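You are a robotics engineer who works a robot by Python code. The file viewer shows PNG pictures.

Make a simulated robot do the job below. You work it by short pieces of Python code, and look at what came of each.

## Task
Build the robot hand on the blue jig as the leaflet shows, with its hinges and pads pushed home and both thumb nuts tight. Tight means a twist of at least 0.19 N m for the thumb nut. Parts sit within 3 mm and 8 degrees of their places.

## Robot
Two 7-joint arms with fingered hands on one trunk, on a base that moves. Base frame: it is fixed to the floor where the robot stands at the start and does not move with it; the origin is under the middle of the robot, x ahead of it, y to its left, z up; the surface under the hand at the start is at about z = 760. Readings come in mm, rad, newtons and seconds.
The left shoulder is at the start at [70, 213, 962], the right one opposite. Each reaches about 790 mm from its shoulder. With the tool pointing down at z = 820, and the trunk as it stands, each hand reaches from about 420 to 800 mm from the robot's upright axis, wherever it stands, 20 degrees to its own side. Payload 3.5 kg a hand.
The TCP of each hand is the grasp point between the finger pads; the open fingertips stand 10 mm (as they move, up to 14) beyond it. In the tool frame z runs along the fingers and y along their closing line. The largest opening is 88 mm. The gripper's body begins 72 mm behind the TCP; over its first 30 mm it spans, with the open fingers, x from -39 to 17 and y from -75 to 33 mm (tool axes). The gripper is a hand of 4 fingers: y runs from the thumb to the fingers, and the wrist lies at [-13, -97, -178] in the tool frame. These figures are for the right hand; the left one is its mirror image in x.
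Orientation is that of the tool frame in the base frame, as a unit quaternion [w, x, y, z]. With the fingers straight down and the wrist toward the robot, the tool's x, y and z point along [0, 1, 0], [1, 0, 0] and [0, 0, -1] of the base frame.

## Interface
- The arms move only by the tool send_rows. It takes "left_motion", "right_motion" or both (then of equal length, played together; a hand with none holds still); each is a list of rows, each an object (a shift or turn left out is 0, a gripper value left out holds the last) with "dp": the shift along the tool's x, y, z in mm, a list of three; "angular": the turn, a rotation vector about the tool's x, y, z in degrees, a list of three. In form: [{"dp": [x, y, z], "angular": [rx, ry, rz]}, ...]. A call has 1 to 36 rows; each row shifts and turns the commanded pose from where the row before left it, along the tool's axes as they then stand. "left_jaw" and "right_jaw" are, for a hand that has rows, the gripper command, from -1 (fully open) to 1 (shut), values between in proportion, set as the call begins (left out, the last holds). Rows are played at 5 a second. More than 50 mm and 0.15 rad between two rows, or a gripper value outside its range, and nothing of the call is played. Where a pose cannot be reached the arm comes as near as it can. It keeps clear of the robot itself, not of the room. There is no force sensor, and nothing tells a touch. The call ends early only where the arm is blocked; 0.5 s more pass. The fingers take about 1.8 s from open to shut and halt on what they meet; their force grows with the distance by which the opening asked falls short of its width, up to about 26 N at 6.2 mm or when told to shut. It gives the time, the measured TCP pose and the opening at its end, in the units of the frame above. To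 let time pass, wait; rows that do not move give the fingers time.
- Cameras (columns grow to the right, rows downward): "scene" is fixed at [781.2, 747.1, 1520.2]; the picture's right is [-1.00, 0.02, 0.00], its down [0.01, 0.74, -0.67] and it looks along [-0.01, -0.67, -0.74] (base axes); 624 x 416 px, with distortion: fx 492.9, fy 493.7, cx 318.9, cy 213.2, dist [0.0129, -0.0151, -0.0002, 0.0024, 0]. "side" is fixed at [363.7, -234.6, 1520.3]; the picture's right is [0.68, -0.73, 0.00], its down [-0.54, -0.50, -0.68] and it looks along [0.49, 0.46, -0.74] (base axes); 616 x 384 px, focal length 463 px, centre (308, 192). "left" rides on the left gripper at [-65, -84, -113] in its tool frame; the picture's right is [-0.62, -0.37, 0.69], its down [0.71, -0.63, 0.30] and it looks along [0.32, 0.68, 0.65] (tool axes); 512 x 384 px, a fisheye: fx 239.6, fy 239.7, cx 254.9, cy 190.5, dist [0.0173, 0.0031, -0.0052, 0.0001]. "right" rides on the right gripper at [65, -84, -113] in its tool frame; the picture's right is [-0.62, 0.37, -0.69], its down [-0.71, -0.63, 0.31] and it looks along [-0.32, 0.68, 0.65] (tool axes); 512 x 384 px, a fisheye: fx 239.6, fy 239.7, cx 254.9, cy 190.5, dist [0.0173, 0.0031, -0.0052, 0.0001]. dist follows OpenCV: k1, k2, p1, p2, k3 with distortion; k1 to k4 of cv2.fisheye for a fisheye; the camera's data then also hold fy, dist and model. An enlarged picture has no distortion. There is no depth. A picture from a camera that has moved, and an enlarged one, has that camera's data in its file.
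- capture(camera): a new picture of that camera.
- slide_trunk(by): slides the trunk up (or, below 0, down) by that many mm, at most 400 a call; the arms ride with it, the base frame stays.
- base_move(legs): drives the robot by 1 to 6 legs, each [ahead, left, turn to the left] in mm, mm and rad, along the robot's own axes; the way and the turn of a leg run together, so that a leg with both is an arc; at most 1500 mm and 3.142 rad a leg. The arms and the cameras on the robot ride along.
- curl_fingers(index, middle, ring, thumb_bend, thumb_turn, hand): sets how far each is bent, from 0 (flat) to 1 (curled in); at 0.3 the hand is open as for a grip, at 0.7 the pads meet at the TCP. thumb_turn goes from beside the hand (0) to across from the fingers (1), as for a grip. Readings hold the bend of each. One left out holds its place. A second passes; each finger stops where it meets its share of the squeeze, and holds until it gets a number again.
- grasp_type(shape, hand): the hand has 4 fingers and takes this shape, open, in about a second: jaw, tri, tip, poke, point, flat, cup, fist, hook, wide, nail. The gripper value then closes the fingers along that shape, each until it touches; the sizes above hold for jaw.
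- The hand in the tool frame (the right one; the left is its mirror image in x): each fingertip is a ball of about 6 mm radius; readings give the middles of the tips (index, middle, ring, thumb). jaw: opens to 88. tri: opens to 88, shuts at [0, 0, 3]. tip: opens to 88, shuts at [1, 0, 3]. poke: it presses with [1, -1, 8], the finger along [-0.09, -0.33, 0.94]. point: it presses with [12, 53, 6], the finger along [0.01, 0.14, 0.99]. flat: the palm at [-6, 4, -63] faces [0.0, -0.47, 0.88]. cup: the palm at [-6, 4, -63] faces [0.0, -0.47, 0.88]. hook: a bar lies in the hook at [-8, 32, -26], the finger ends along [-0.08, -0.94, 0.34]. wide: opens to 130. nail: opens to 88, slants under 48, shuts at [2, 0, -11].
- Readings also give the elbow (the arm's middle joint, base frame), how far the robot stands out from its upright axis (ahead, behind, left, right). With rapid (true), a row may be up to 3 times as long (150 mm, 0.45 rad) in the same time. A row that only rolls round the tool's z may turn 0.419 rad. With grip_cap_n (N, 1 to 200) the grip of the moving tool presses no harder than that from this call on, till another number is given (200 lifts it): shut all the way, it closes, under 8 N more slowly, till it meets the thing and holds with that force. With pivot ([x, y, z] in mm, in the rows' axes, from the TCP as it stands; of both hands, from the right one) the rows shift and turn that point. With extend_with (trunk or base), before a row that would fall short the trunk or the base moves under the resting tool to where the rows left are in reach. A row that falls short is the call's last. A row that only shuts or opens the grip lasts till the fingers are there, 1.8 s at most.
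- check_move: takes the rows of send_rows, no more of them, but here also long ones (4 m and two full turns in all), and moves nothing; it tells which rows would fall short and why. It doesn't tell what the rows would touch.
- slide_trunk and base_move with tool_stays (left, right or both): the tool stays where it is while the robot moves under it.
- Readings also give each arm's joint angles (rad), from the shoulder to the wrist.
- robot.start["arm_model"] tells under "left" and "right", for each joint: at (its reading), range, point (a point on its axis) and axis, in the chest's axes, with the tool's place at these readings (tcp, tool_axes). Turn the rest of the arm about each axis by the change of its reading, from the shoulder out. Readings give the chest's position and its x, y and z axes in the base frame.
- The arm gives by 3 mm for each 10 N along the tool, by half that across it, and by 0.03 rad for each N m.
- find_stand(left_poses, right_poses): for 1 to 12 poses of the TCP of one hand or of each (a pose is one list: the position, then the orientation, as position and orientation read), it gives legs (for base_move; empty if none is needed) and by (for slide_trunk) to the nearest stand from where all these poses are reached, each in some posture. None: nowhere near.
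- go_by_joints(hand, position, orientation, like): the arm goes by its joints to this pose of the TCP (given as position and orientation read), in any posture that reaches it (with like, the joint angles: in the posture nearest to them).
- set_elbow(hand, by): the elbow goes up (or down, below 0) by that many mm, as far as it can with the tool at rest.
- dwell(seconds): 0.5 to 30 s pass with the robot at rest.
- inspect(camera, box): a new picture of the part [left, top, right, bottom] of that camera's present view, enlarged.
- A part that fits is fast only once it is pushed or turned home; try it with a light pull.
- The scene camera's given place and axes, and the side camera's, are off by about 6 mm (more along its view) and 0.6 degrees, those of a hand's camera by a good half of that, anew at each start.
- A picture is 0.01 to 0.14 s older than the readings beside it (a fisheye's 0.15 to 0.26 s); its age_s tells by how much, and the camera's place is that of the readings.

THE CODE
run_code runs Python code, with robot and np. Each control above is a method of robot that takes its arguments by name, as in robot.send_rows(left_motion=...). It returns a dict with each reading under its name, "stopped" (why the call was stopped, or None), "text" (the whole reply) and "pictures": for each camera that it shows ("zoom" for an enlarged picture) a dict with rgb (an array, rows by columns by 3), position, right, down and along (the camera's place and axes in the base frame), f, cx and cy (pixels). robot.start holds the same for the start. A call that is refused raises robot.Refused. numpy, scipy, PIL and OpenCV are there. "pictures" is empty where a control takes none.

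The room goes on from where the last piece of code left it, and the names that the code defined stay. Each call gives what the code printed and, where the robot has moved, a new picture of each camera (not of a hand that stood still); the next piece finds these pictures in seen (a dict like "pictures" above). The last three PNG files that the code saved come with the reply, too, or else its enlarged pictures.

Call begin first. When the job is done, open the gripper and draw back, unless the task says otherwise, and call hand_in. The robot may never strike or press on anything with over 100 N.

Request:
begin()

```text
The code runs in /workdir/runs/start0.
t: 0.0
left_position: [489.1, 161.4, 1060.8]
left_orientation: [0.0, 0.707, 0.707, -0.001]
left_finger_gap: 87.5
left_shape: jaw
left_bend: [0.3, 0.3, 0.3, 0.3, 0.97]
left_fingertips: [[-4.4, 48.7, 2.9], [8.8, 49.5, 2.9], [22.8, 50.1, 0.2], [0.6, -49.7, 0.5]]
left_joint angles: [2.95, 0.34, 0.721, 1.658, 0.956, -0.632, -0.353]
left_elbow: [144.9, 293.7, 1238.3]
right_position: [518.9, -215.8, 1069.5]
right_orientation: [-0.001, 0.707, 0.708, 0.0]
right_finger_gap: 87.7
right_shape: jaw
right_bend: [0.3, 0.3, 0.3, 0.3, 0.97]
right_fingertips: [[4.8, 48.8, 1.4], [-9.0, 50.1, 2.5], [-23.2, 49.7, 0.7], [0.1, -49.8, 0.6]]
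right_joint angles: [2.962, 0.314, 0.469, 1.536, 0.766, -0.724, -0.445]
right_elbow: [145.7, -289.9, 1238.9]
trunk travel left (down, up): [-525.0, 315.0]
robot x, y, heading: [-0.9, 2.5, -0.001]
stands out: [582.0, 265.0, 367.0, 363.0]
chest position: [2.4, 0.1, 962.3]
chest axes: [[1.0, 0.0, -0.0024], [0.0, 1.0, 0.0001], [0.0024, -0.0001, 1.0]]
at 0 s; pictures: scene, right, left, side
```

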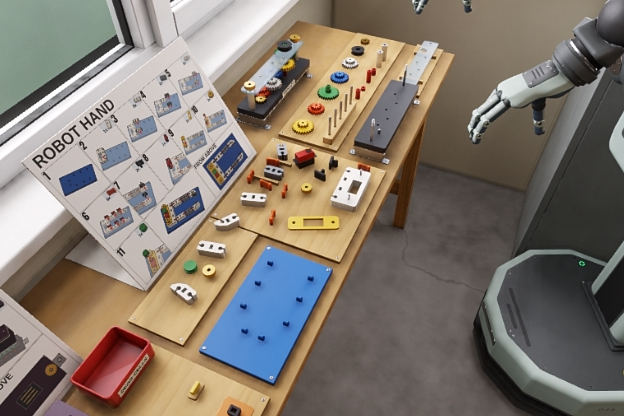

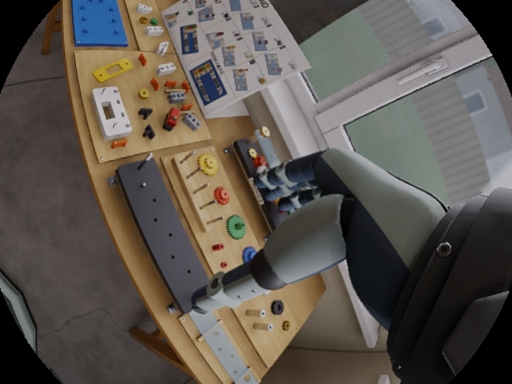

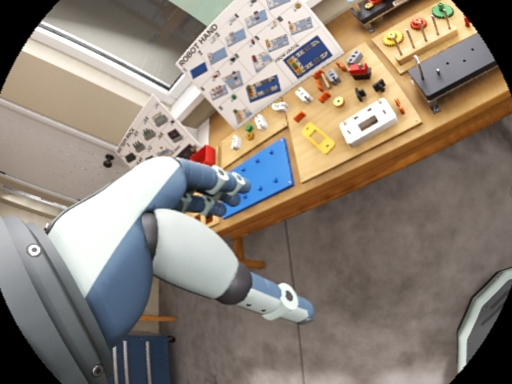

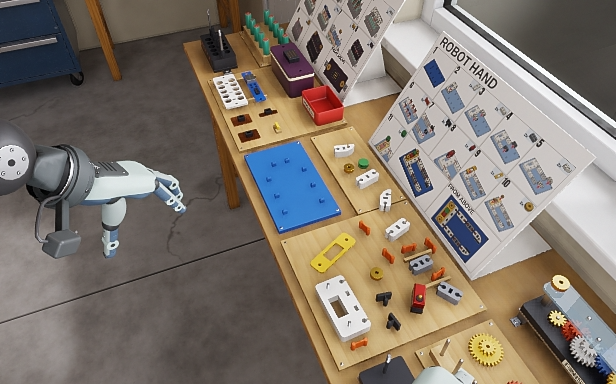

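```python
from PIL import Image
import cv2
print(robot.start.keys())
for k,v in robot.start['pictures'].items():
    print(k,{a:(b if a!='rgb' else b.shape) for a,b in v.items()})
print(robot.start['arm_model'])
r=robot.inspect(camera='scene',box=[20,30,260,290])
print(r['text']); z=r['pictures']['zoom']; print({a:(b if a!='rgb' else b.shape) for a,b in z.items()})
r=robot.inspect(camera='side',box=[365,25,600,285])
```

```text
dict_keys(['stopped', 'text', 't', 'left_position', 'left_orientation', 'left_finger_gap', 'left_shape', 'left_bend', 'left_fingertips', 'left_joint angles', 'left_elbow', 'right_position', 'right_orientation', 'right_finger_gap', 'right_shape', 'right_bend', 'right_fingertips', 'right_joint angles', 'right_elbow', 'trunk travel left (down, up)', 'robot x, y, heading', 'stands out', 'chest position', 'chest axes', 'pictures', 'arm_model'])
scene {'position': array([ 781.2,  747.1, 1520.2]), 'right': array([-0.9998,  0.0194,  0.    ]), 'down': array([ 0.0144,  0.7435, -0.6686]), 'along': array([-0.013 , -0.6685, -0.7436]), 'f': 492.9, 'cx': 318.9, 'cy': 213.2, 'fy': 493.7, 'dist': array([ 0.0129, -0.0151, -0.0002,  0.0024,  0.    ]), 'model': 'radial', 'age_s': 0.112, 'rgb': (416, 624, 3)}
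right {'position': array([ 434.1, -150.2, 1183.5]), 'right': array([ 0.3686, -0.6206,  0.6921]), 'down': array([-0.6298, -0.7143, -0.3051]), 'along': array([ 0.6837, -0.3234, -0.6541]), 'f': 239.6, 'cx': 254.9, 'cy': 190.5, 'fy': 239.7, 'dist': array([ 0.0173,  0.0031, -0.0052,  0.0001]), 'model': 'fisheye', 'age_s': 0.206, 'rgb': (384, 512, 3)}
left {'position': array([ 405.7,   94.5, 1172.4]), 'right': array([-0.3687, -0.6201, -0.6924]), 'down': array([-0.6303,  0.7143, -0.304 ]), 'along': array([ 0.6832,  0.3243, -0.6542]), 'f': 239.6, 'cx': 254.9, 'cy': 190.5, 'fy': 239.7, 'dist': array([ 0.0173,  0.0031, -0.0052,  0.0001]), 'model': 'fisheye', 'age_s': 0.223, 'rgb': (384, 512, 3)}
side {'position': array([ 363.7, -234.6, 1520.3]), 'right': array([ 0.6813, -0.732 ,  0.    ]), 'down': array([-0.5399, -0.5026, -0.6752]), 'along': array([ 0.4942,  0.4601, -0.7376]), 'f': 463.2, 'cx': 308.0, 'cy': 192.0, 'age_s': 0.098, 'rgb': (384, 616, 3)}
{'left': {'at': [2.94891, 0.34104, 0.72012, 1.65789, 0.95574, -0.63198, -0.35325], 'range': [[-1.15192, 2.96706], [-0.40143, 2.56563], [-2.56563, 2.56563], [0.03491, 2.51327], [-1.46608, 1.46608], [-2.00713, 2.00713], [-3.00197, 3.00197]], 'point': [[67.7, 145.5, 0.3], [67.7, 213.0, 0.3], [83.5, 242.6, 82.2], [142.9, 293.8, 275.5], [318.7, 158.2, 301.0], [385.9, 173.0, 278.7], [419.1, 173.0, 234.9]], 'axis': [[0.0, -1.0, 0.0001], [-0.9819, 0.0, 0.1892], [-0.1783, -0.3346, -0.9253], [0.6001, 0.7083, -0.3717], [0.2455, 0.2792, 0.9283], [0.2757, -0.9382, 0.2093], [-0.6048, 0.0, 0.7964]], 'slides': [False, False, False, False, False, False, False], 'tcp': [483.4, 160.4, 101.3], 'tool_axes': [[-0.0001, 1.0, -0.0001], [1.0, 0.0001, 0.0037], [0.0037, -0.0001, -1.0]]}, 'right': {'at': [2.96165, 0.31364, 0.4688, 1.53624, 0.7655, -0.72501, -0.44558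], 'range': [[-1.15192, 2.96706], [-0.40143, 2.56563], [-2.56563, 2.56563], [0.03491, 2.51327], [-1.46608, 1.46608], [-2.00713, 2.00713], [-3.00197, 3.00197]], 'point': [[67.7, -145.3, 0.3], [67.7, -212.8, 0.3], [82.6, -240.1, 83.2], [143.4, -291.3, 276.1], [348.6, -207.9, 305.8], [415.7, -228.5, 288.8], [449.0, -228.5, 245.0]], 'axis': [[0.0, -1.0, 0.0001], [0.9843, 0.0, -0.1767], [0.1681, -0.3083, 0.9363], [-0.3961, 0.8487, 0.3506], [-0.1368, 0.323, -0.9365], [-0.3436, -0.9021, -0.261], [0.6048, 0.0001, -0.7964]], 'slides': [False, False, False, False, False, False, False], 'tcp': [513.3, -215.9, 111.3], 'tool_axes': [[0.0003, 1.0, 0.0003], [1.0, -0.0003, 0.0037], [0.0037, 0.0003, -1.0]]}}
1.59 times; it has an f, cx and cy of its own
{'position': array([ 781.2,  747.1, 1520.2]), 'right': array([-0.9998,  0.0194,  0.    ]), 'down': array([ 0.0144,  0.7435, -0.6686]), 'along': array([-0.013 , -0.6685, -0.7436]), 'f': 785.9, 'cx': 513.3, 'cy': 291.4, 'age_s': 0.112, 'rgb': (414, 624, 3)}
at 0 s; pictures: 002_zoom.png, 003_zoom.png
```

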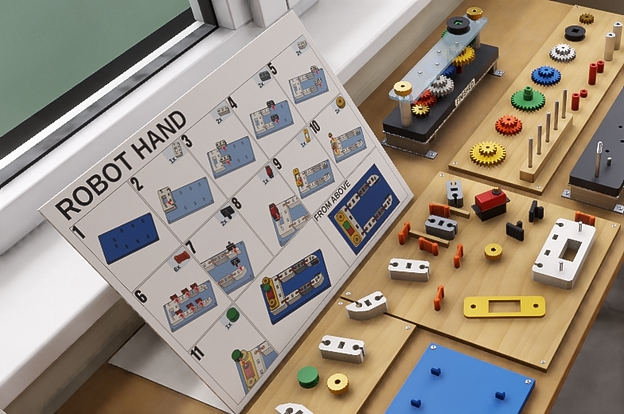

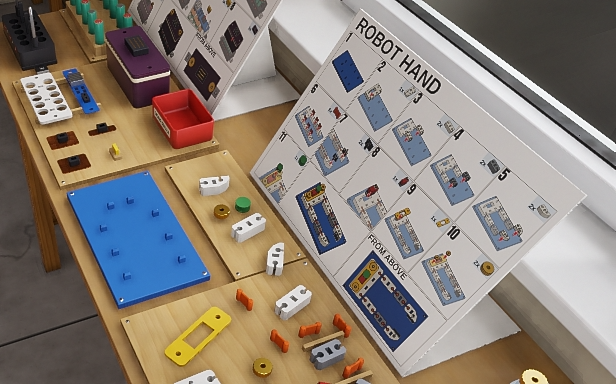

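```python
import os
def proj(c,P):
    P=np.atleast_2d(np.asarray(P,float)); d=P-c['position']
    x=d@c['right']; y=d@c['down']; z=d@c['along']
    f=c['f']; fy=c.get('fy',f); m=c.get('model',None)
    if m=='fisheye':
        r=np.hypot(x,y); th=np.arctan2(r,z); k=c['dist']
        td=th*(1+k[0]*th**2+k[1]*th**4+k[2]*th**6+k[3]*th**8)
        s=td/np.maximum(r,1e-9); u=x*s; v=y*s
    else:
        u=x/z; v=y/z
        if m=='radial':
            k=c['dist']; r2=u*u+v*v; g=1+k[0]*r2+k[1]*r2**2+k[4]*r2**3
            u,v=u*g+2*k[2]*u*v+k[3]*(r2+2*u*u), v*g+k[2]*(r2+2*v*v)+2*k[3]*u*v
    return np.stack([f*u+c['cx'],fy*v+c['cy']],1)
def ray(c,uv):
    uv=np.atleast_2d(np.asarray(uv,float)); f=c['f']; fy=c.get('fy',f); m=c.get('model',None)
    u=(uv[:,0]-c['cx'])/f; v=(uv[:,1]-c['cy'])/fy
    if m=='fisheye':
        td=np.hypot(u,v); th=td.copy(); k=c['dist']
        for i in range(20): th=td/(1+k[0]*th**2+k[1]*th**4+k[2]*th**6+k[3]*th**8)
        s=np.sin(th)/np.maximum(td,1e-9); d=np.stack([u*s,v*s,np.cos(th)],1)
    else:
        if m=='radial':
            k=c['dist']; u0,v0=u.copy(),v.copy()
            for i in range(20):
                r2=u*u+v*v; g=1+k[0]*r2+k[1]*r2**2+k[4]*r2**3
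                u,v=(u0-2*k[2]*u*v-k[3]*(r2+2*u*u))/g,(v0-k[2]*(r2+2*v*v)-2*k[3]*u*v)/g
        d=np.stack([u,v,np.ones_like(u)],1)
    D=d@np.stack([c['right'],c['down'],c['along']])
    return D/np.linalg.norm(D,axis=1,keepdims=True)
def onz(c,uv,z):
    D=ray(c,uv); t=(z-c['position'][2])/D[:,2]
    return c['position']+D*t[:,None]
def tri(obs):
    A=np.zeros((3,3));b=np.zeros(3);L=[]
    for c,uv in obs:
        d=ray(c,uv)[0]; M=np.eye(3)-np.outer(d,d); A+=M; b+=M@c['position']; L.append((M,c['position']))
    p=np.linalg.solve(A,b)
    return p,[round(float(np.linalg.norm(M@(p-o))),2) for M,o in L]
S0=robot.start['pictures']
r=robot.inspect(camera='scene',box=[20,30,260,290]); zs=r['pictures']['zoom']
r=robot.inspect(camera='side',box=[365,25,600,285]); zd=r['pictures']['zoom']
for a,b in [((38,208),(361,8)),((293,9),(587,195)),((414,197),(402,376)),((236,414),(251,172))]:
    print(tri([(zs,a),(zd,b)]))
for b in [[60,130,164,199],[120,80,224,149],[150,170,254,239]]:
    r=robot.inspect(camera='scene',box=b); print(r['text'])
```

```text
(array([1224.26055917,  179.96195644, 1023.59981004]), [5.88, 5.88])
(array([1049.4833026 , -202.06407997, 1019.82837734]), [7.94, 7.94])
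(array([ 915.88504746, -137.68352341,  753.72767631]), [6.61, 6.61])
(array([1091.65809771,  243.65497723,  761.91605046]), [4.63, 4.63])
5.99 times; it has an f, cx and cy of its own
5.99 times; it has an f, cx and cy of its own
5.99 times; it has an f, cx and cy of its own
at 0 s; pictures: 006_zoom.png, 007_zoom.png, 008_zoom.png
```

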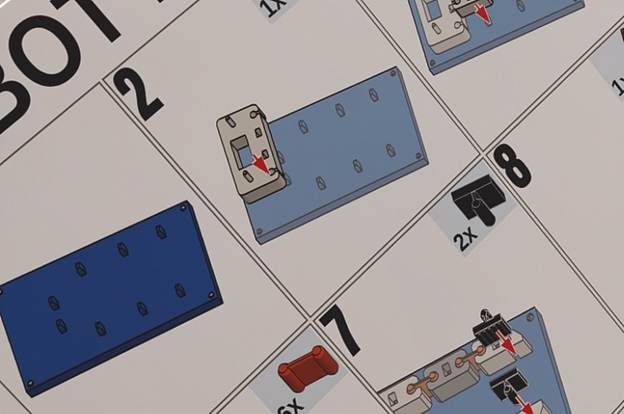

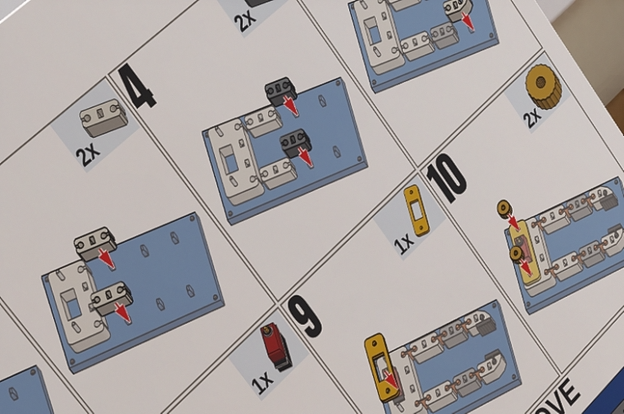

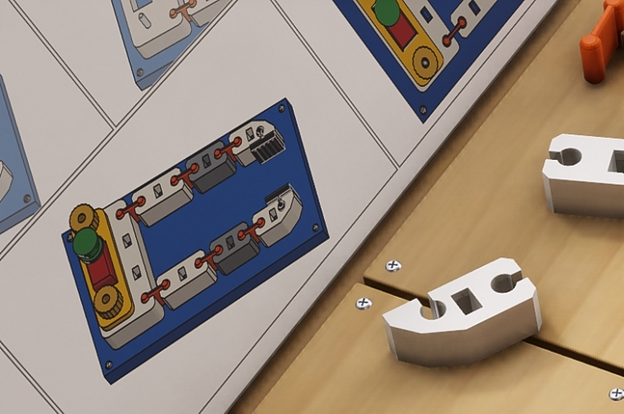

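```python
def tiles(cam,box,w=104,h=69,ov=4):
    out=[]
    xs=np.arange(box[0],box[2]-ov,w-ov); ys=np.arange(box[1],box[3]-ov,h-ov)
    W,H={'scene':(624,416),'side':(616,384)}.get(cam,(512,384))
    for x in xs:
        for y in ys:
            x=min(x,W-w); y=min(y,H-h)
            out.append(robot.inspect(camera=cam,box=[int(x),int(y),int(x+w),int(y+h)])['pictures']['zoom'])
    return out
def render(ts,P):
    sh=P.shape[:2]; Q=P.reshape(-1,3)
    img=np.zeros(sh+(3,),np.uint8); best=np.full(sh,-1.0)
    for c in ts:
        uv=proj(c,Q).reshape(sh+(2,)).astype(np.float32); h,w=c['rgb'].shape[:2]
        m=np.minimum(np.minimum(uv[...,0],w-1-uv[...,0]),np.minimum(uv[...,1],h-1-uv[...,1]))
        im=cv2.remap(np.ascontiguousarray(c['rgb']),uv[...,0],uv[...,1],cv2.INTER_CUBIC)
        k=(m>best)&(m>=0); img[k]=im[k]; best[k]=m[k]
    return img
def save(img,name):
    Image.fromarray(np.ascontiguousarray(img)).save(name)
T=tiles('scene',[20,30,262,295])
cor=np.array([(38,208),(293,9),(414,197),(236,414)],float)
# homography from sheet to zs pixel
W,H=2100,1500
Hm=cv2.getPerspectiveTransform(np.float32([[0,0],[W,0],[W,H],[0,H]]),np.float32(cor))
gx,gy=np.meshgrid(np.arange(W),np.arange(H))
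uv=cv2.perspectiveTransform(np.stack([gx,gy],-1).astype(np.float32),Hm).reshape(-1,2)
P=(zs['position']+ray(zs,uv)*1000).reshape(H,W,3)
leaf=render(T,P)
save(leaf[150:1050,0:1260],'l1.png'); save(leaf[150:1050,840:2100],'l2.png'); save(leaf[950:1500,:],'l3.png')
```

```text
at 0 s; pictures: l1.png, l2.png
```

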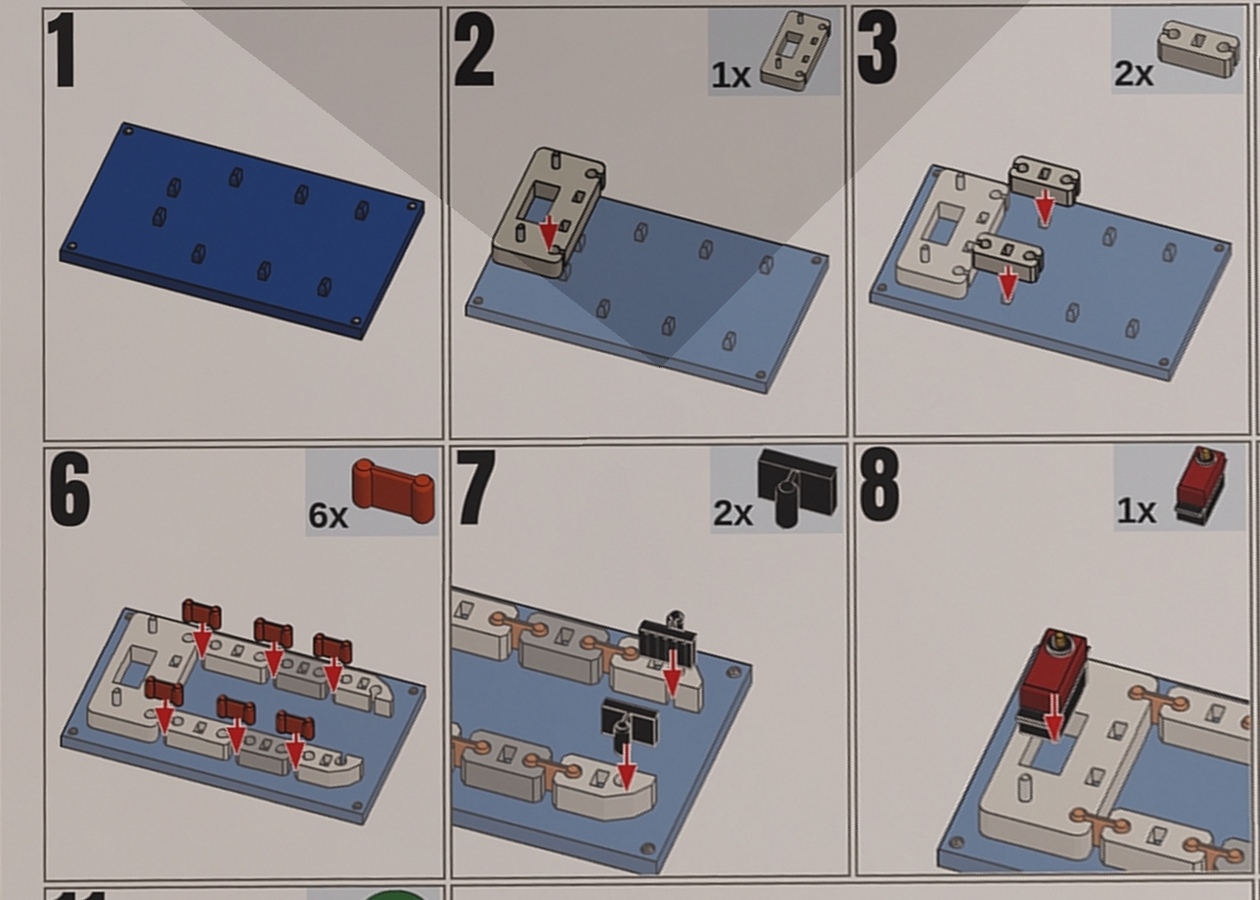

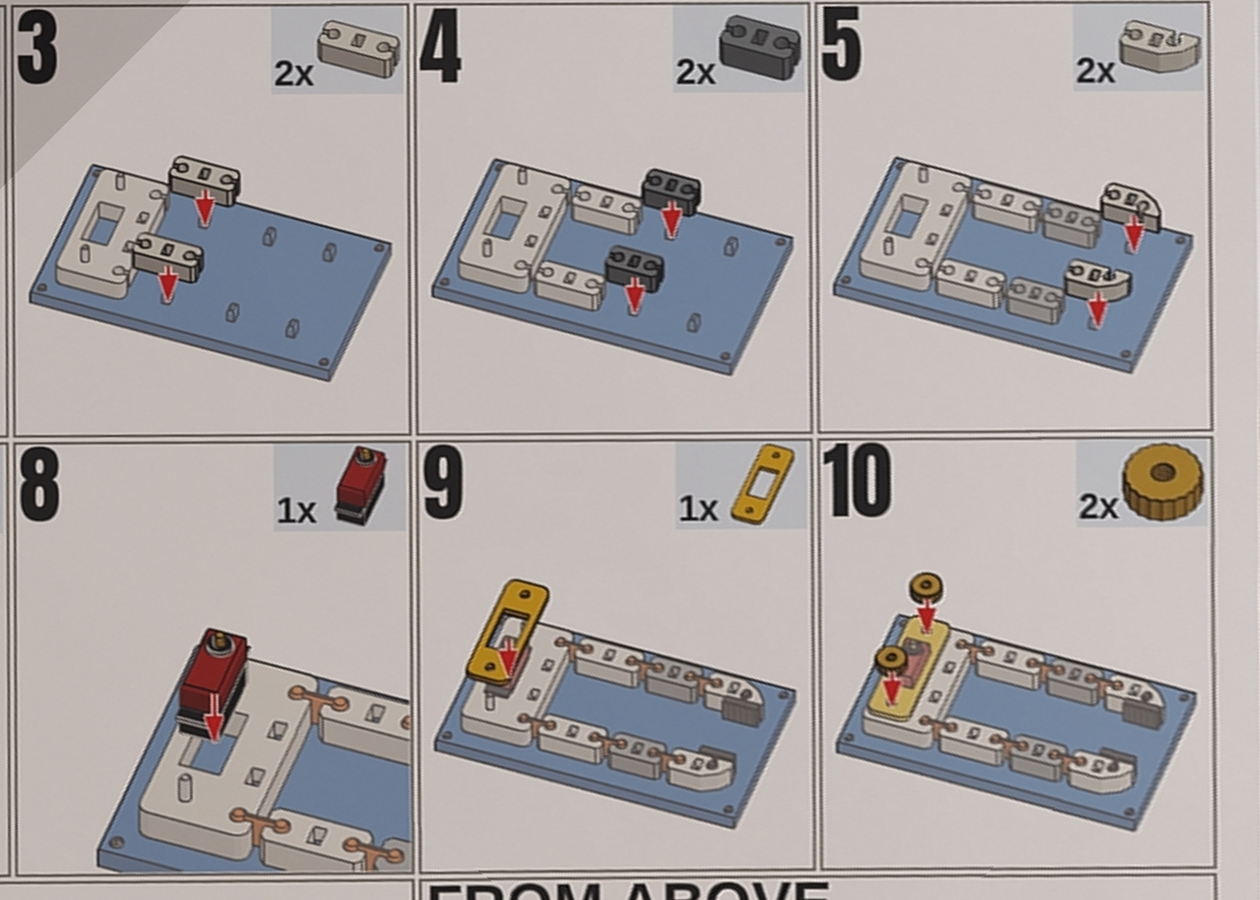

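View /workdir/runs/start0/l3.png

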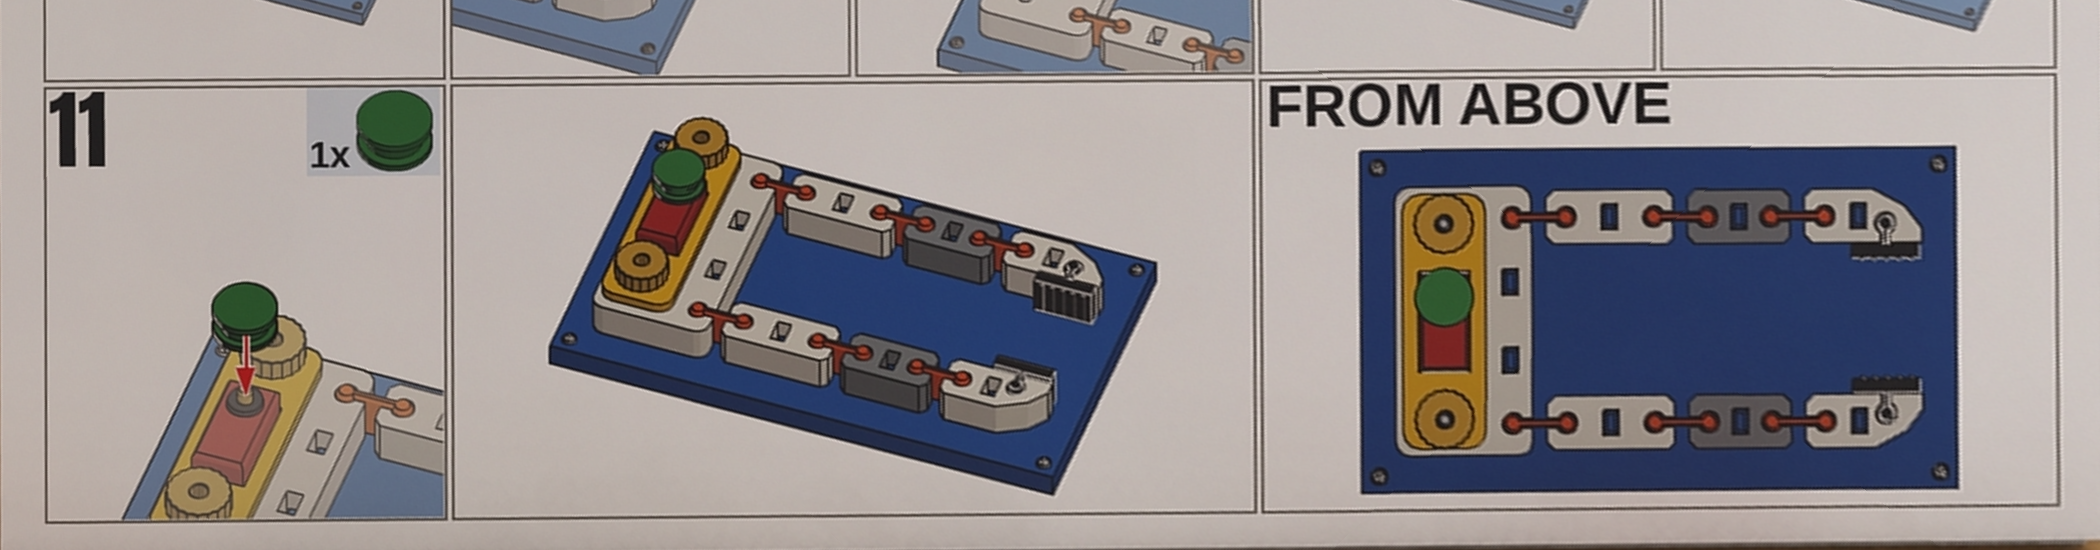

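```python
def bigview(cam,box,scale=5,name=None):
    ts=tiles(cam,box) if cam=='scene' else tiles(cam,box,w=102,h=63)
    c0=ts[0]; base=S0[cam]
    f=base['f']*scale
    c=dict(position=c0['position'],right=c0['right'],down=c0['down'],along=c0['along'],f=f,cx=(base['cx']-box[0])*scale,cy=(base['cy']-box[1])*scale)
    W=int((box[2]-box[0])*scale);H=int((box[3]-box[1])*scale)
    gx,gy=np.meshgrid(np.arange(W),np.arange(H))
    P=(c['position']+ray(c,np.stack([gx.ravel(),gy.ravel()],1))*1000).reshape(H,W,3)
    c['rgb']=render(ts,P)
    if name: save(c['rgb'],name)
    return c
A1=bigview('scene',[200,130,390,270],6,'a1.png')
A2=bigview('scene',[140,225,340,395],6,'a2.png')
B1=bigview('side',[275,200,490,375],6,'b1.png')
B2=bigview('side',[235,120,415,245],6,'b2.png')
```

```text
at 0 s; pictures: a2.png, b1.png, b2.png
```

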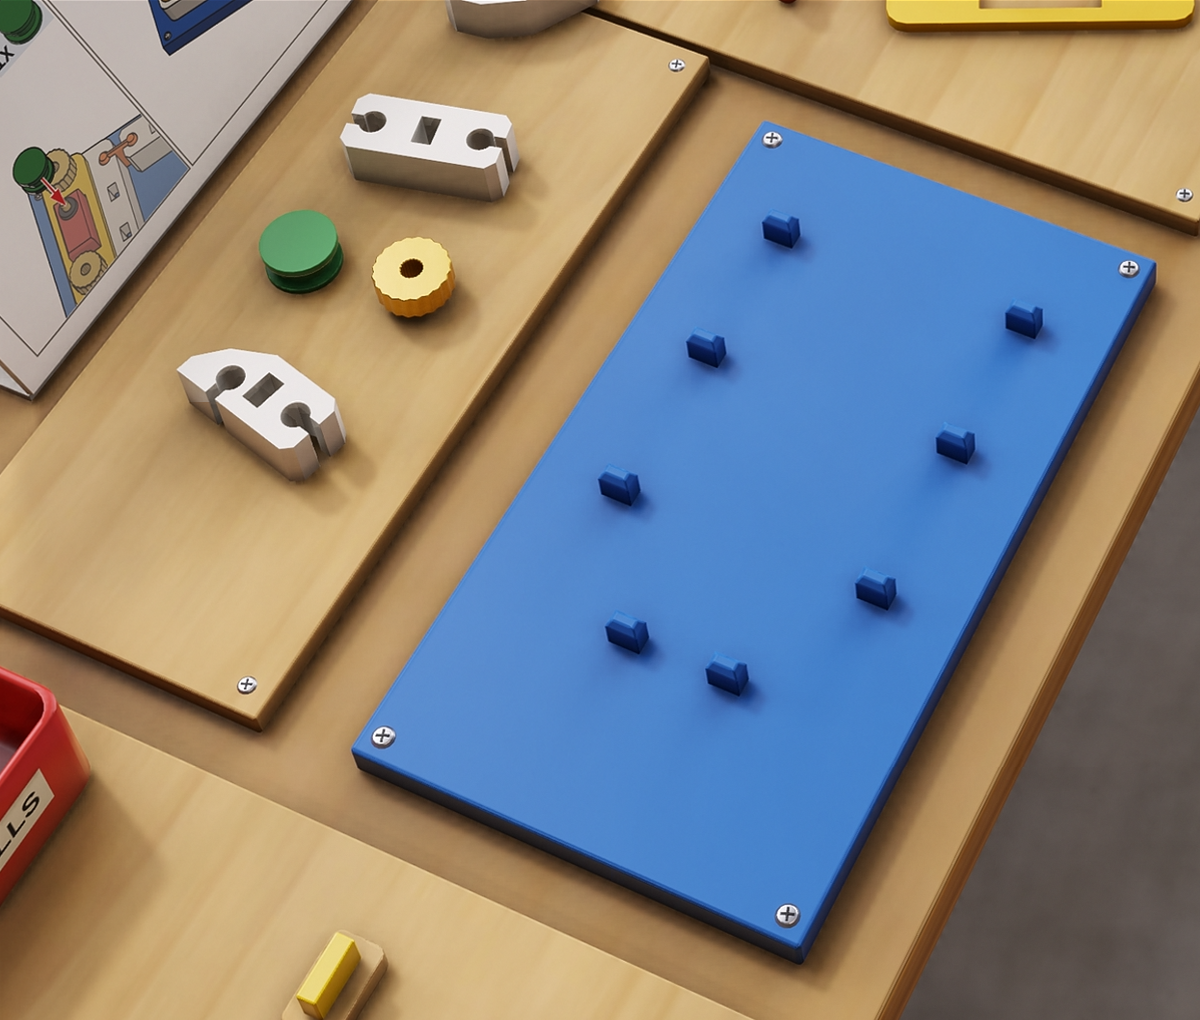

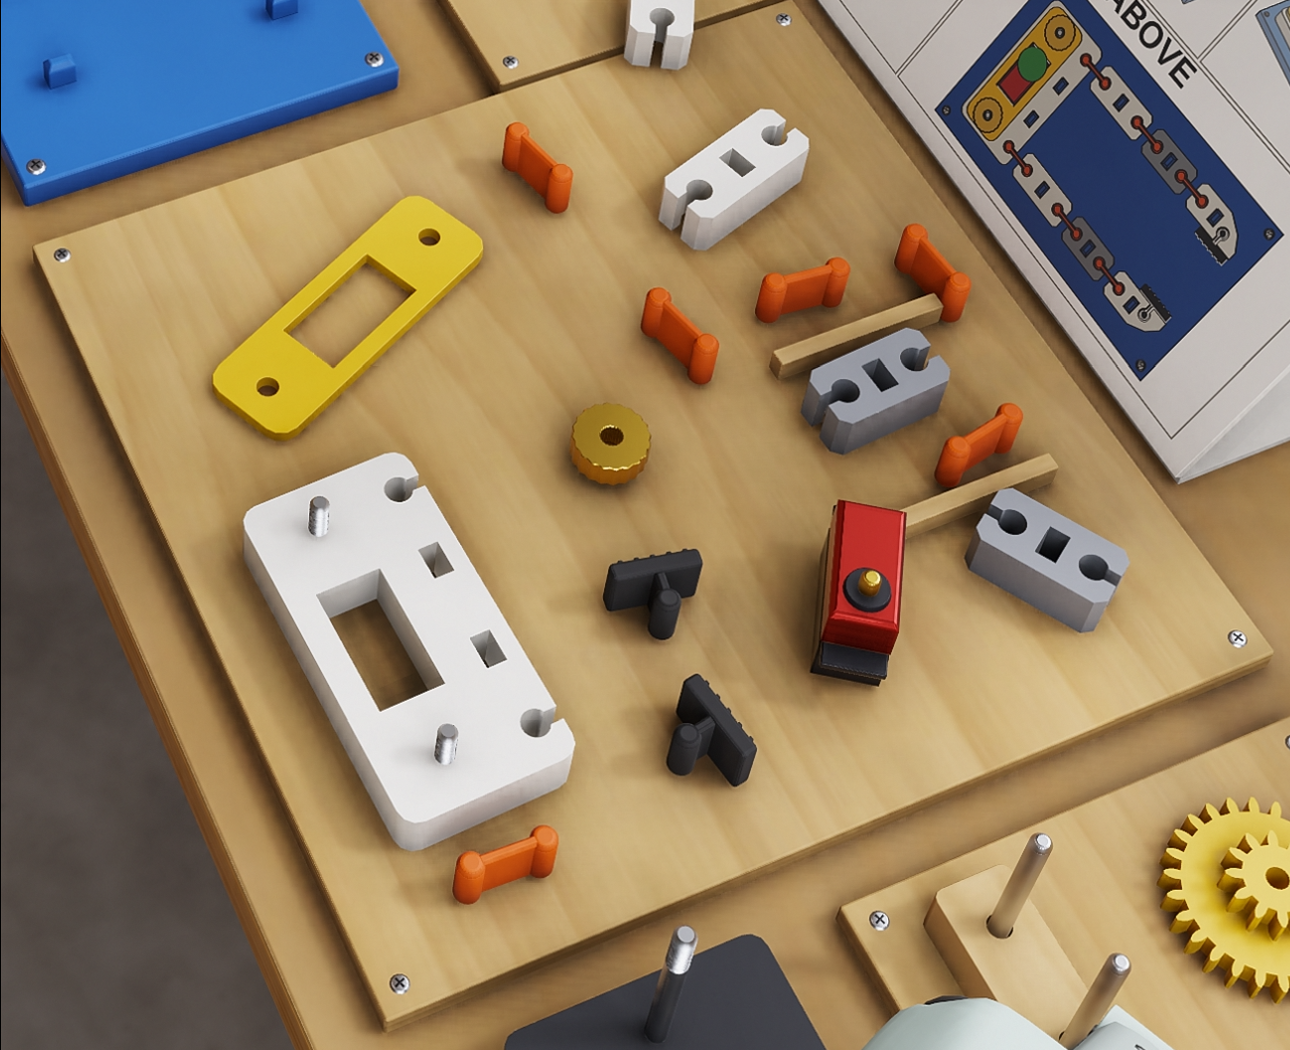

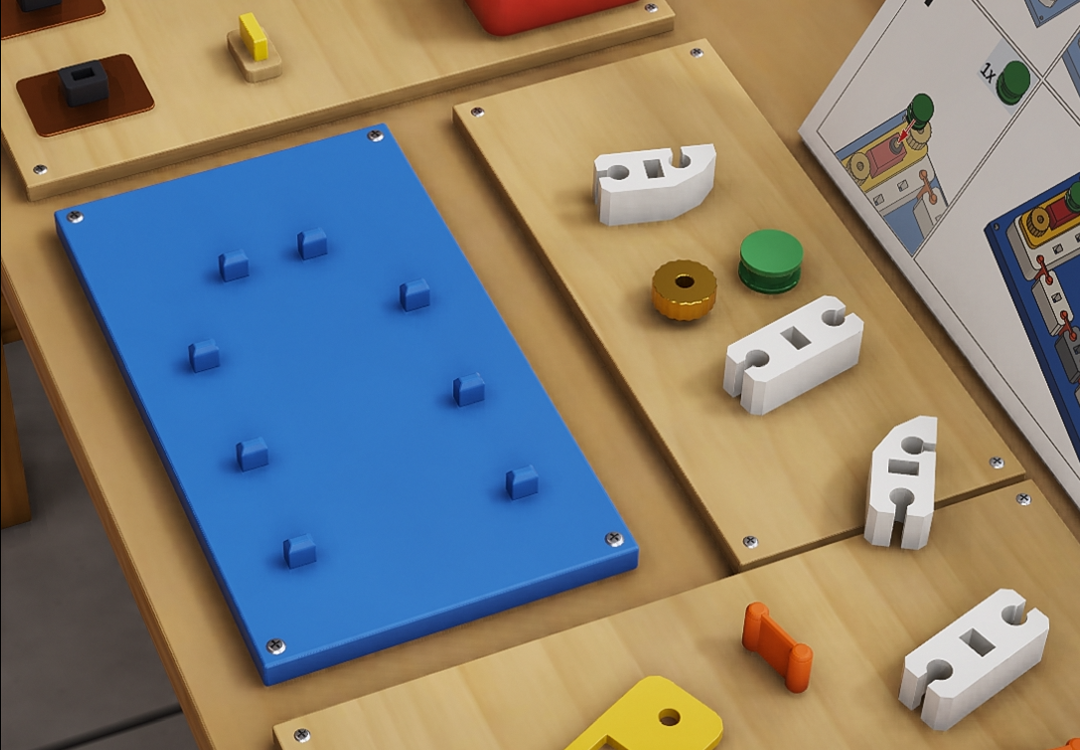

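View /workdir/runs/start0/a1.png

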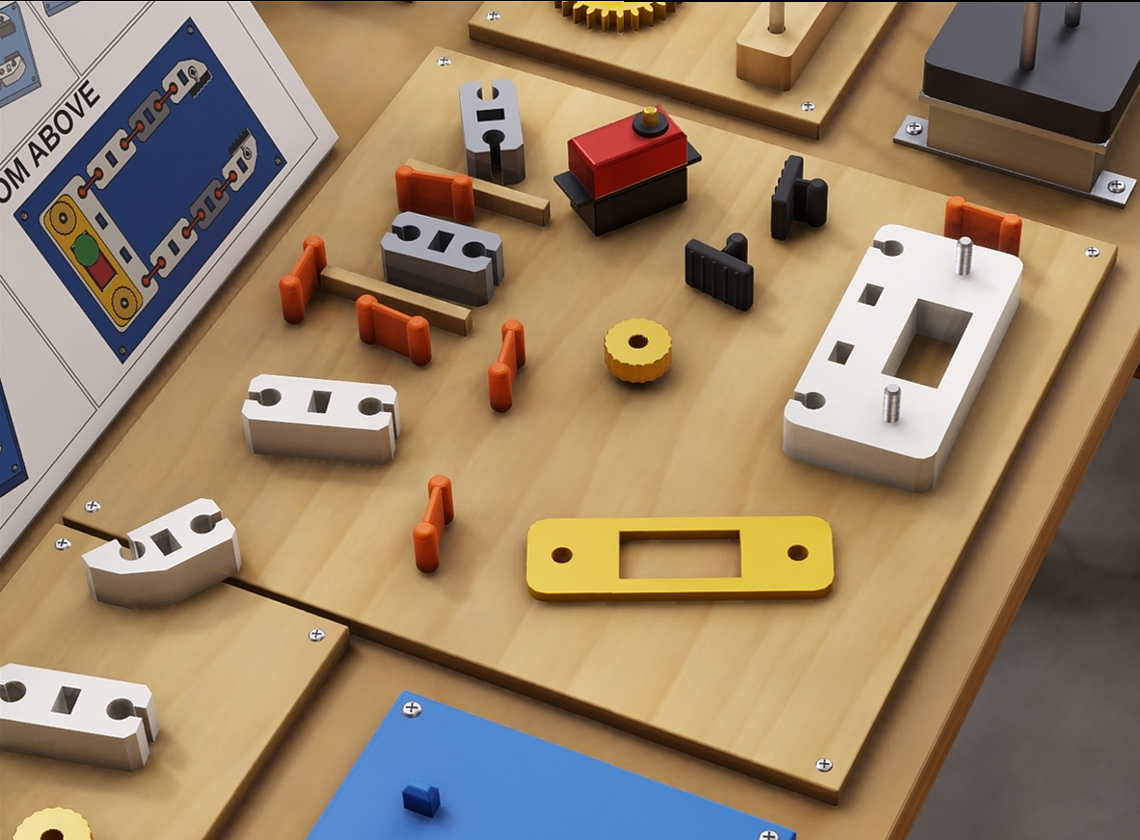

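```python
from scipy.optimize import least_squares
from scipy.spatial.transform import Rotation as Rot
np.set_printoptions(precision=2,suppress=True,linewidth=160)
feat={
'J1':[(A2,(383,736)),(B2,(375,135))],
'J2':[(A2,(787,914)),(B2,(74,216))],
'J3':[(A2,(1128,268)),(B2,(275,646))],
'J4':[(A2,(771,138)),(B2,(614,538))],
'T1':[(A2,(246,684)),(B2,(476,111))],
'T2':[(A2,(676,64)),(B2,(750,541))],
'T3':[(A1,(62,544)),(B2,(996,462))],
'U1':[(A1,(92,507)),(B2,(1023,498))],
'U2':[(A1,(824,765)),(B1,(61,254))],
'U3':[(A1,(1092,252)),(B1,(399,983))],
'U4':[(A1,(444,61)),(B1,(1237,638))],
'G1':[(A1,(808,106)),(B1,(879,920))],
}
def adj(c,p):
    R=Rot.from_rotvec(p[3:6]).as_matrix(); d=dict(c)
    d['position']=c['position']+p[:3]
    M=np.stack([c['right'],c['down'],c['along']],1); U,_,Vt=np.linalg.svd(M); M=R@U@Vt
    d['right'],d['down'],d['along']=M.T
    return d
names=list(feat)
X0=np.array([tri(feat[n])[0] for n in names])
def res(x):
    pa,pb=x[:6],x[6:12]; zj,zt=x[12:14]; X=x[14:].reshape(-1,3); r=[]
    for n,p in zip(names,X):
        (ca,ua),(cb,ub)=feat[n]
        r+=list((proj(adj(ca,pa),p)[0]-ua)/0.7)+list((proj(adj(cb,pb),p)[0]-ub)/0.7)
        if n[0]=='J': r.append((p[2]-zj)/0.05)
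        if n[0] in 'TU': r.append((p[2]-zt)/0.05)
    r+=list(pa[:3]/5)+list(pb[:3]/5)+list(pa[3:]/0.008)+list(pb[3:]/0.008)
    return np.array(r)
s=least_squares(res,np.r_[np.zeros(12),770,765,X0.ravel()],x_scale='jac')
print(s.cost,s.x[:3],np.degrees(s.x[3:6]),s.x[6:9],np.degrees(s.x[9:12]),s.x[12:14])
X=s.x[14:].reshape(-1,3); FP=dict(zip(names,X))
for n in names: print(n,FP[n])
print(np.round(s.fun,1))
CAL={'scene':s.x[:6],'side':s.x[6:12]}
for a,b in [('J1','J2'),('J3','J4'),('J2','J3'),('J1','J4'),('U2','U3'),('U1','U4'),('U1','U2'),('U4','U3')]:
    d=FP[b]-FP[a]; print(a,b,np.linalg.norm(d),np.degrees(np.arctan2(d[1],d[0])))
```

```text
4.189167560887847 [-0.22  0.04  5.17] [-0.46  0.14  0.09] [ 0.22 -0.04 -5.17] [ 0.05  0.08 -0.12] [771.65 768.52]
J1 [963.13 357.26 771.65]
J2 [849.09 410.4  771.65]
J3 [752.41 202.29 771.65]
J4 [866.67 148.88 771.66]
T1 [1004.39  339.33  768.52]
T2 [900.19 114.54 768.53]
T3 [989.79  72.9  768.52]
U1 [981.83  55.84 768.52]
U2 [733.62 171.63 768.52]
U3 [622.49 -67.81 768.52]
U4 [ 870.73 -183.65  768.53]
G1 [ 725.87 -153.71  768.6 ]
[-0.4 -0.6 -0.9 -0.2 -0.1 -0.1  0.2  0.1  0.3  0.1  0.4 -0.   0.3 -0.4 -0.1 -0.1  0.4  0.2  0.4  0.1  0.3  0.4  0.6 -0.1  0.   0.   0.4  0.3  0.3  0.1  0.4
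 -0.2  0.1 -0.6 -0.1 -0.3 -0.5 -0.5  0.  -0.1 -0.2 -0.1 -0.2  0.1  0.   0.2 -0.3  0.  -0.2 -0.1 -0.3  0.3 -0.   0.3  0.1 -0.  -0.  -0.   0.  -0.   0.   1.
  0.  -0.  -1.  -1.   0.3  0.2  0.1  0.2 -0.3]
J1 J2 125.81314344924745 155.01252501766274
J3 J4 126.1251398344438 -25.05280047133679
J2 J3 229.47314206600583 -114.91760081201795
J1 J4 229.61753507075068 -114.8398135091847
U2 U3 263.97112783382454 -114.89891794911512
U1 U4 264.00146705678225 -114.88618013561533
U1 U2 273.887889198602 154.99016661283895
U4 U3 273.9466415123723 154.98384633820672
at 0 s; pictures: none, as the robot has not moved
```

```python
TH=np.radians(-24.95)
RT=Rot.from_euler('z',TH).as_matrix()   # table axes in base frame
OT=np.r_[np.mean([FP[k][:2] for k in ['J1','J2','J3','J4']],0),0]
def t2b(P): return np.asarray(P,float)@RT.T+OT
def b2t(P): return (np.asarray(P,float)-OT)@RT
def cal(c,cam): return adj(c,CAL[cam])
a1,a2,b1,b2=cal(A1,'scene'),cal(A2,'scene'),cal(B1,'side'),cal(B2,'side')
def tt(*obs):
    p,e=tri(obs); return b2t(p),e
L={'nut2 top':((a2,(412,268)),(b2,(684,281))),
'pulley top':((a2,(298,243)),(b2,(771,252))),
'nut1 top':((a1,(638,341)),(b1,(611,435))),
'stud1':((a1,(892,389)),(b1,(319,501))),
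'stud2':((a1,(964,242)),(b1,(447,731))),
'palm key1':((a1,(813,400)),(b1,(399,489))),
'palm key2':((a1,(889,247)),(b1,(535,722))),
'plate h1':((a1,(561,554)),(b1,(429,237))),
'plate h2':((a1,(797,552)),(b1,(267,386))),
'shaft':((a1,(650,110)),(b1,(872,577))),
'w1 a':((a1,(268,397)),(b1,(774,134))),
'w1 b':((a1,(370,406)),(b1,(699,189))),
'g1 a':((a1,(408,232)),(b1,(914,357))),
'g1 b':((a1,(474,249)),(b1,(845,390))),
'h1 a':((a1,(425,529)),(b1,(517,130))),
'h1 b':((a1,(439,482)),(b1,(560,172))),
'pad1':((a1,(736,240)),(b1,(666,598))),
'pad2':((a1,(816,185)),(b1,(686,734))),
'jigcorner top':((a2,(352,748)),(b2,(385,124))),
'tray corner':((a1,(833,788)),(b1,(33,246))),
}
for k,v in L.items(): print(k,*tt(*v))
for k in FP: print(k,b2t(FP[k]))
def ortho(cs,xr,yr,z,s=4):
    # picture: up = +X table, left = +Y table
    xs=np.arange(xr[1],xr[0],-1/s); ys=np.arange(yr[1],yr[0],-1/s)
    gy,gx=np.meshgrid(ys,xs)
    return render(cs,t2b(np.stack([gx,gy,np.full_like(gx,z)],-1)))
def grid(img,xr,yr,s,step=20):
    img=np.ascontiguousarray(img).copy()
    for x in np.arange(np.ceil(xr[0]/step)*step,xr[1],step):
        r=int(round((xr[1]-x)*s)); cv2.line(img,(0,r),(8,r),(255,255,255),1); cv2.putText(img,str(int(x)),(10,r+4),0,0.4,(255,255,255),1)
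    for y in np.arange(np.ceil(yr[0]/step)*step,yr[1],step):
        c=int(round((yr[1]-y)*s)); cv2.line(img,(c,0),(c,8),(255,255,255),1); cv2.putText(img,str(int(y)),(c-12,20),0,0.4,(255,255,255),1)
    return img
xr=(-90,230);yr=(-450,130)
save(grid(ortho([a1,a2],xr,yr,786,2.5),xr,yr,2.5),'o1.png')
save(grid(ortho([b1,b2],xr,yr,786,2.5),xr,yr,2.5),'o2.png')
```

```text
nut2 top [135.93 -17.79 782.29] [0.24, 0.24]
pulley top [175.16 -13.23 779.08] [0.15, 0.15]
nut1 top [  62.84 -288.95  782.35] [0.13, 0.13]
stud1 [ -34.97 -286.24  800.88] [0.12, 0.12]
stud2 [ -31.43 -366.39  800.45] [0.13, 0.13]
palm key1 [  -7.   -283.67  786.26] [0.2, 0.2]
palm key2 [  -2.95 -367.24  786.38] [0.4, 0.4]
plate h1 [  47.12 -193.35  773.3 ] [0.11, 0.11]
plate h2 [ -25.49 -226.76  773.3 ] [0.08, 0.08]
shaft [  97.25 -374.57  811.94] [0.24, 0.24]
w1 a [ 167.24 -207.18  786.53] [0.11, 0.11]
w1 b [ 132.7  -217.94  786.4 ] [0.12, 0.12]
g1 a [ 162.22 -302.01  787.02] [0.09, 0.09]
g1 b [ 136.08 -304.18  786.53] [0.09, 0.09]
h1 a [  87.85 -173.75  787.65] [0.14, 0.14]
h1 b [  93.36 -194.84  787.39] [0.08, 0.08]
pad1 [  49.79 -347.05  787.2 ] [0.13, 0.13]
pad2 [  34.44 -387.02  787.19] [0.28, 0.28]
jigcorner top [ 69.44 120.74 770.11] [0.27, 0.27]
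tray corner [ -73.71 -143.32  768.07] [0.6, 0.6]
J1 [ 62.76 114.73 771.65]
J2 [-63.05 114.81 771.65]
J3 [ -62.92 -114.66  771.65]
J4 [  63.21 -114.89  771.66]
T1 [107.74 115.88 768.52]
T2 [ 108.09 -131.88  768.53]
T3 [ 206.89 -131.84  768.52]
U1 [ 206.87 -150.67  768.52]
U2 [ -67.02 -150.38  768.52]
U3 [ -66.78 -414.35  768.52]
U4 [ 207.16 -414.67  768.53]
G1 [  63.19 -448.63  768.6 ]
at 0 s; pictures: o1.png, o2.png
```

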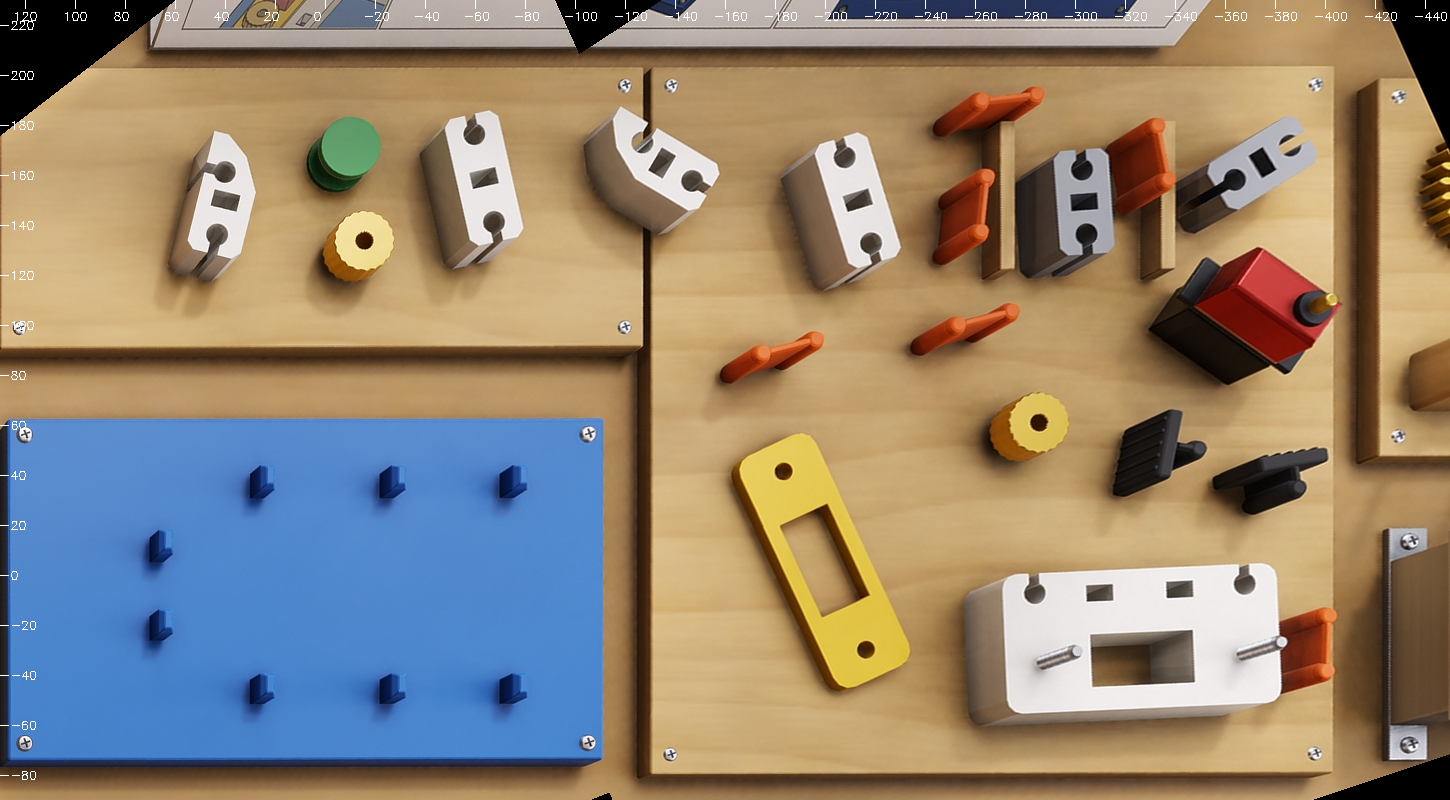

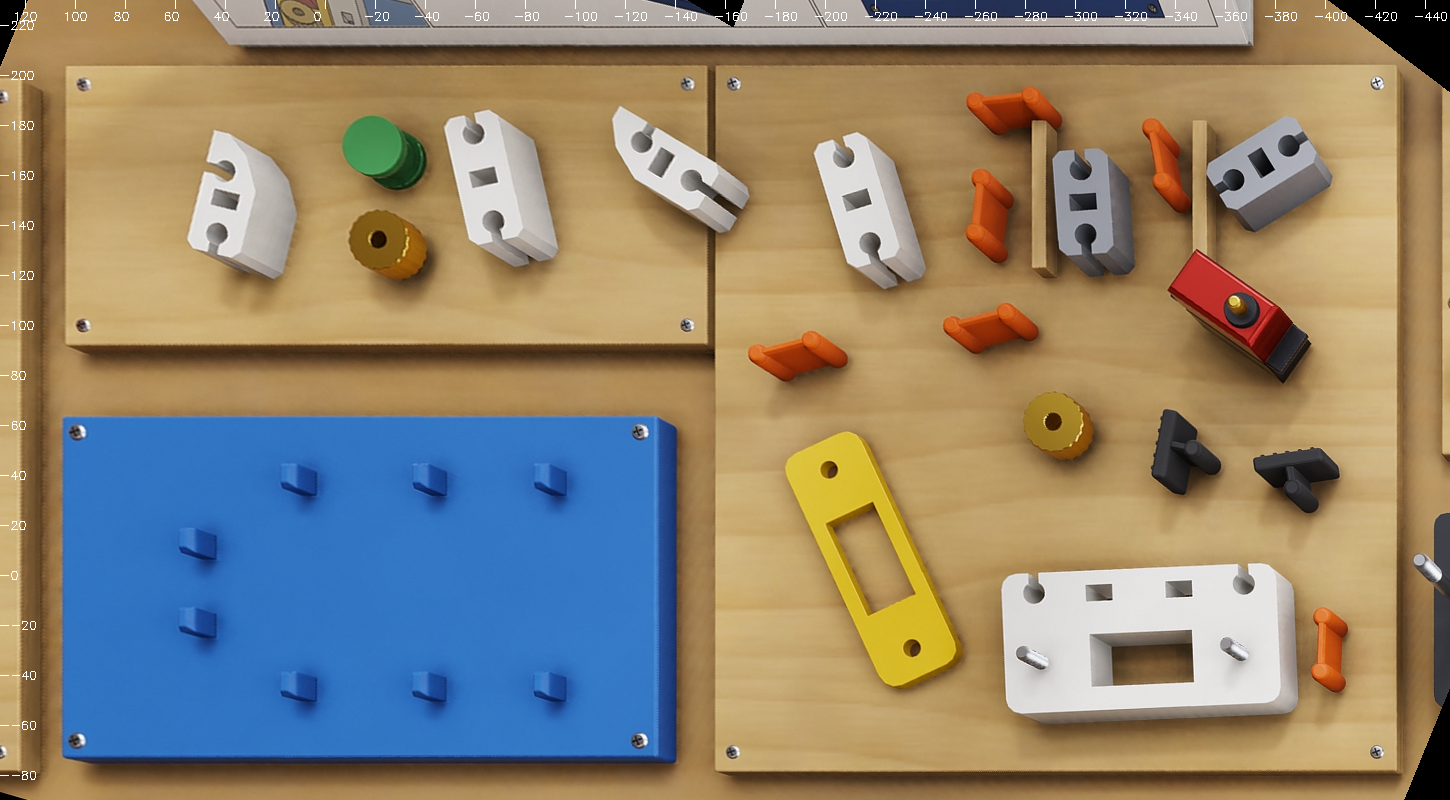

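```python
AM=robot.start['arm_model']
def fk(hand,q,full=False):
    m=AM[hand]; R=np.eye(3); t=np.zeros(3); pts=[]; axs=[]
    for i in range(7):
        a=np.array(m['axis'][i]); a=a/np.linalg.norm(a); p=np.array(m['point'][i])
        pts.append(R@p+t); axs.append(R@a)
        Ri=Rot.from_rotvec(a*(q[i]-m['at'][i])).as_matrix()
        t=R@(p-Ri@p)+t; R=R@Ri
    Rt=np.array(m['tool_axes']).T
    if full: return R@np.array(m['tcp'])+t,R@Rt,np.array(pts),np.array(axs)
    return R@np.array(m['tcp'])+t,R@Rt
def Rdown(yaw):
    c,s=np.cos(np.radians(yaw)),np.sin(np.radians(yaw))
    return np.array([[-s,c,0],[c,s,0],[0,0,-1]]).T
def ik(hand,p,R,q0,it=80,mar=0.05):
    rg=np.array(AM[hand]['range']); q=np.array(q0,float); lo=rg[:,0]+mar; hi=rg[:,1]-mar
    for k in range(it):
        pp,RR,pts,axs=fk(hand,q,True)
        e=np.r_[(p-pp)/300,Rot.from_matrix(R@RR.T).as_rotvec()]
        if np.linalg.norm(e)<1e-3: return q,True
        J=np.r_[np.cross(axs,pp-pts).T/300,axs.T]
        free=np.ones(7)
        for _ in range(3):
            Jf=J*free; dq=Jf.T@np.linalg.solve(Jf@Jf.T+1e-3*np.eye(6),e)
            bad=((q<=lo+1e-6)&(dq<0))|((q>=hi-1e-6)&(dq>0))
            if not bad.any(): break
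            free[bad]=0
        q=np.clip(q+dq*min(1,0.3/np.abs(dq).max()),lo,hi)
    return q,False
def yawrange(hand,p):
    q=AM[hand]['at']; p0,_=fk(hand,q); y0=-30 if hand=='left' else 30
    for s in np.linspace(0,1,6)[1:]:
        q,ok=ik(hand,p0+(p-p0)*s,Rdown(y0*s),q)
    if not ok: return None
    out=[]
    for sg in (-1,1):
        qq=q;y=y0
        while abs(y)<270:
            q2,ok=ik(hand,p,Rdown(y+sg*10),qq,it=30)
            if not ok: break
            qq=q2;y+=sg*10
        out.append(y)
    return out
import time; t0=time.time()
for z in (-180,-320):
  for x in (430,550,680):
    print(z,x,[(y,yawrange('left',np.array([x,y,z]))) for y in (350,200,50,-100,-250)])
print(time.time()-t0)
print(b2t([0,0,0]))
```

```text
-180 430 [(350, [-200, 240]), (200, [-200, 210]), (50, [-210, 80]), (-100, [-170, 10]), (-250, None)]
-180 550 [(350, [-130, 170]), (200, [-240, 100]), (50, [-150, 60]), (-100, [-120, 10]), (-250, None)]
-180 680 [(350, [-40, 80]), (200, [-60, 70]), (50, [-60, 20]), (-100, None), (-250, None)]
-320 430 [(350, [-200, 250]), (200, [-200, 220]), (50, [-190, 70]), (-100, [-150, 0]), (-250, None)]
-320 550 [(350, [-110, 150]), (200, [-150, 110]), (50, [-130, 60]), (-100, [-110, 30]), (-250, None)]
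-320 680 [(350, [-30, 70]), (200, [-50, 60]), (50, [-50, 20]), (-100, None), (-250, None)]
1.6393098831176758
[-659.78 -615.46    0.  ]
at 0 s; pictures: none, as the robot has not moved
```

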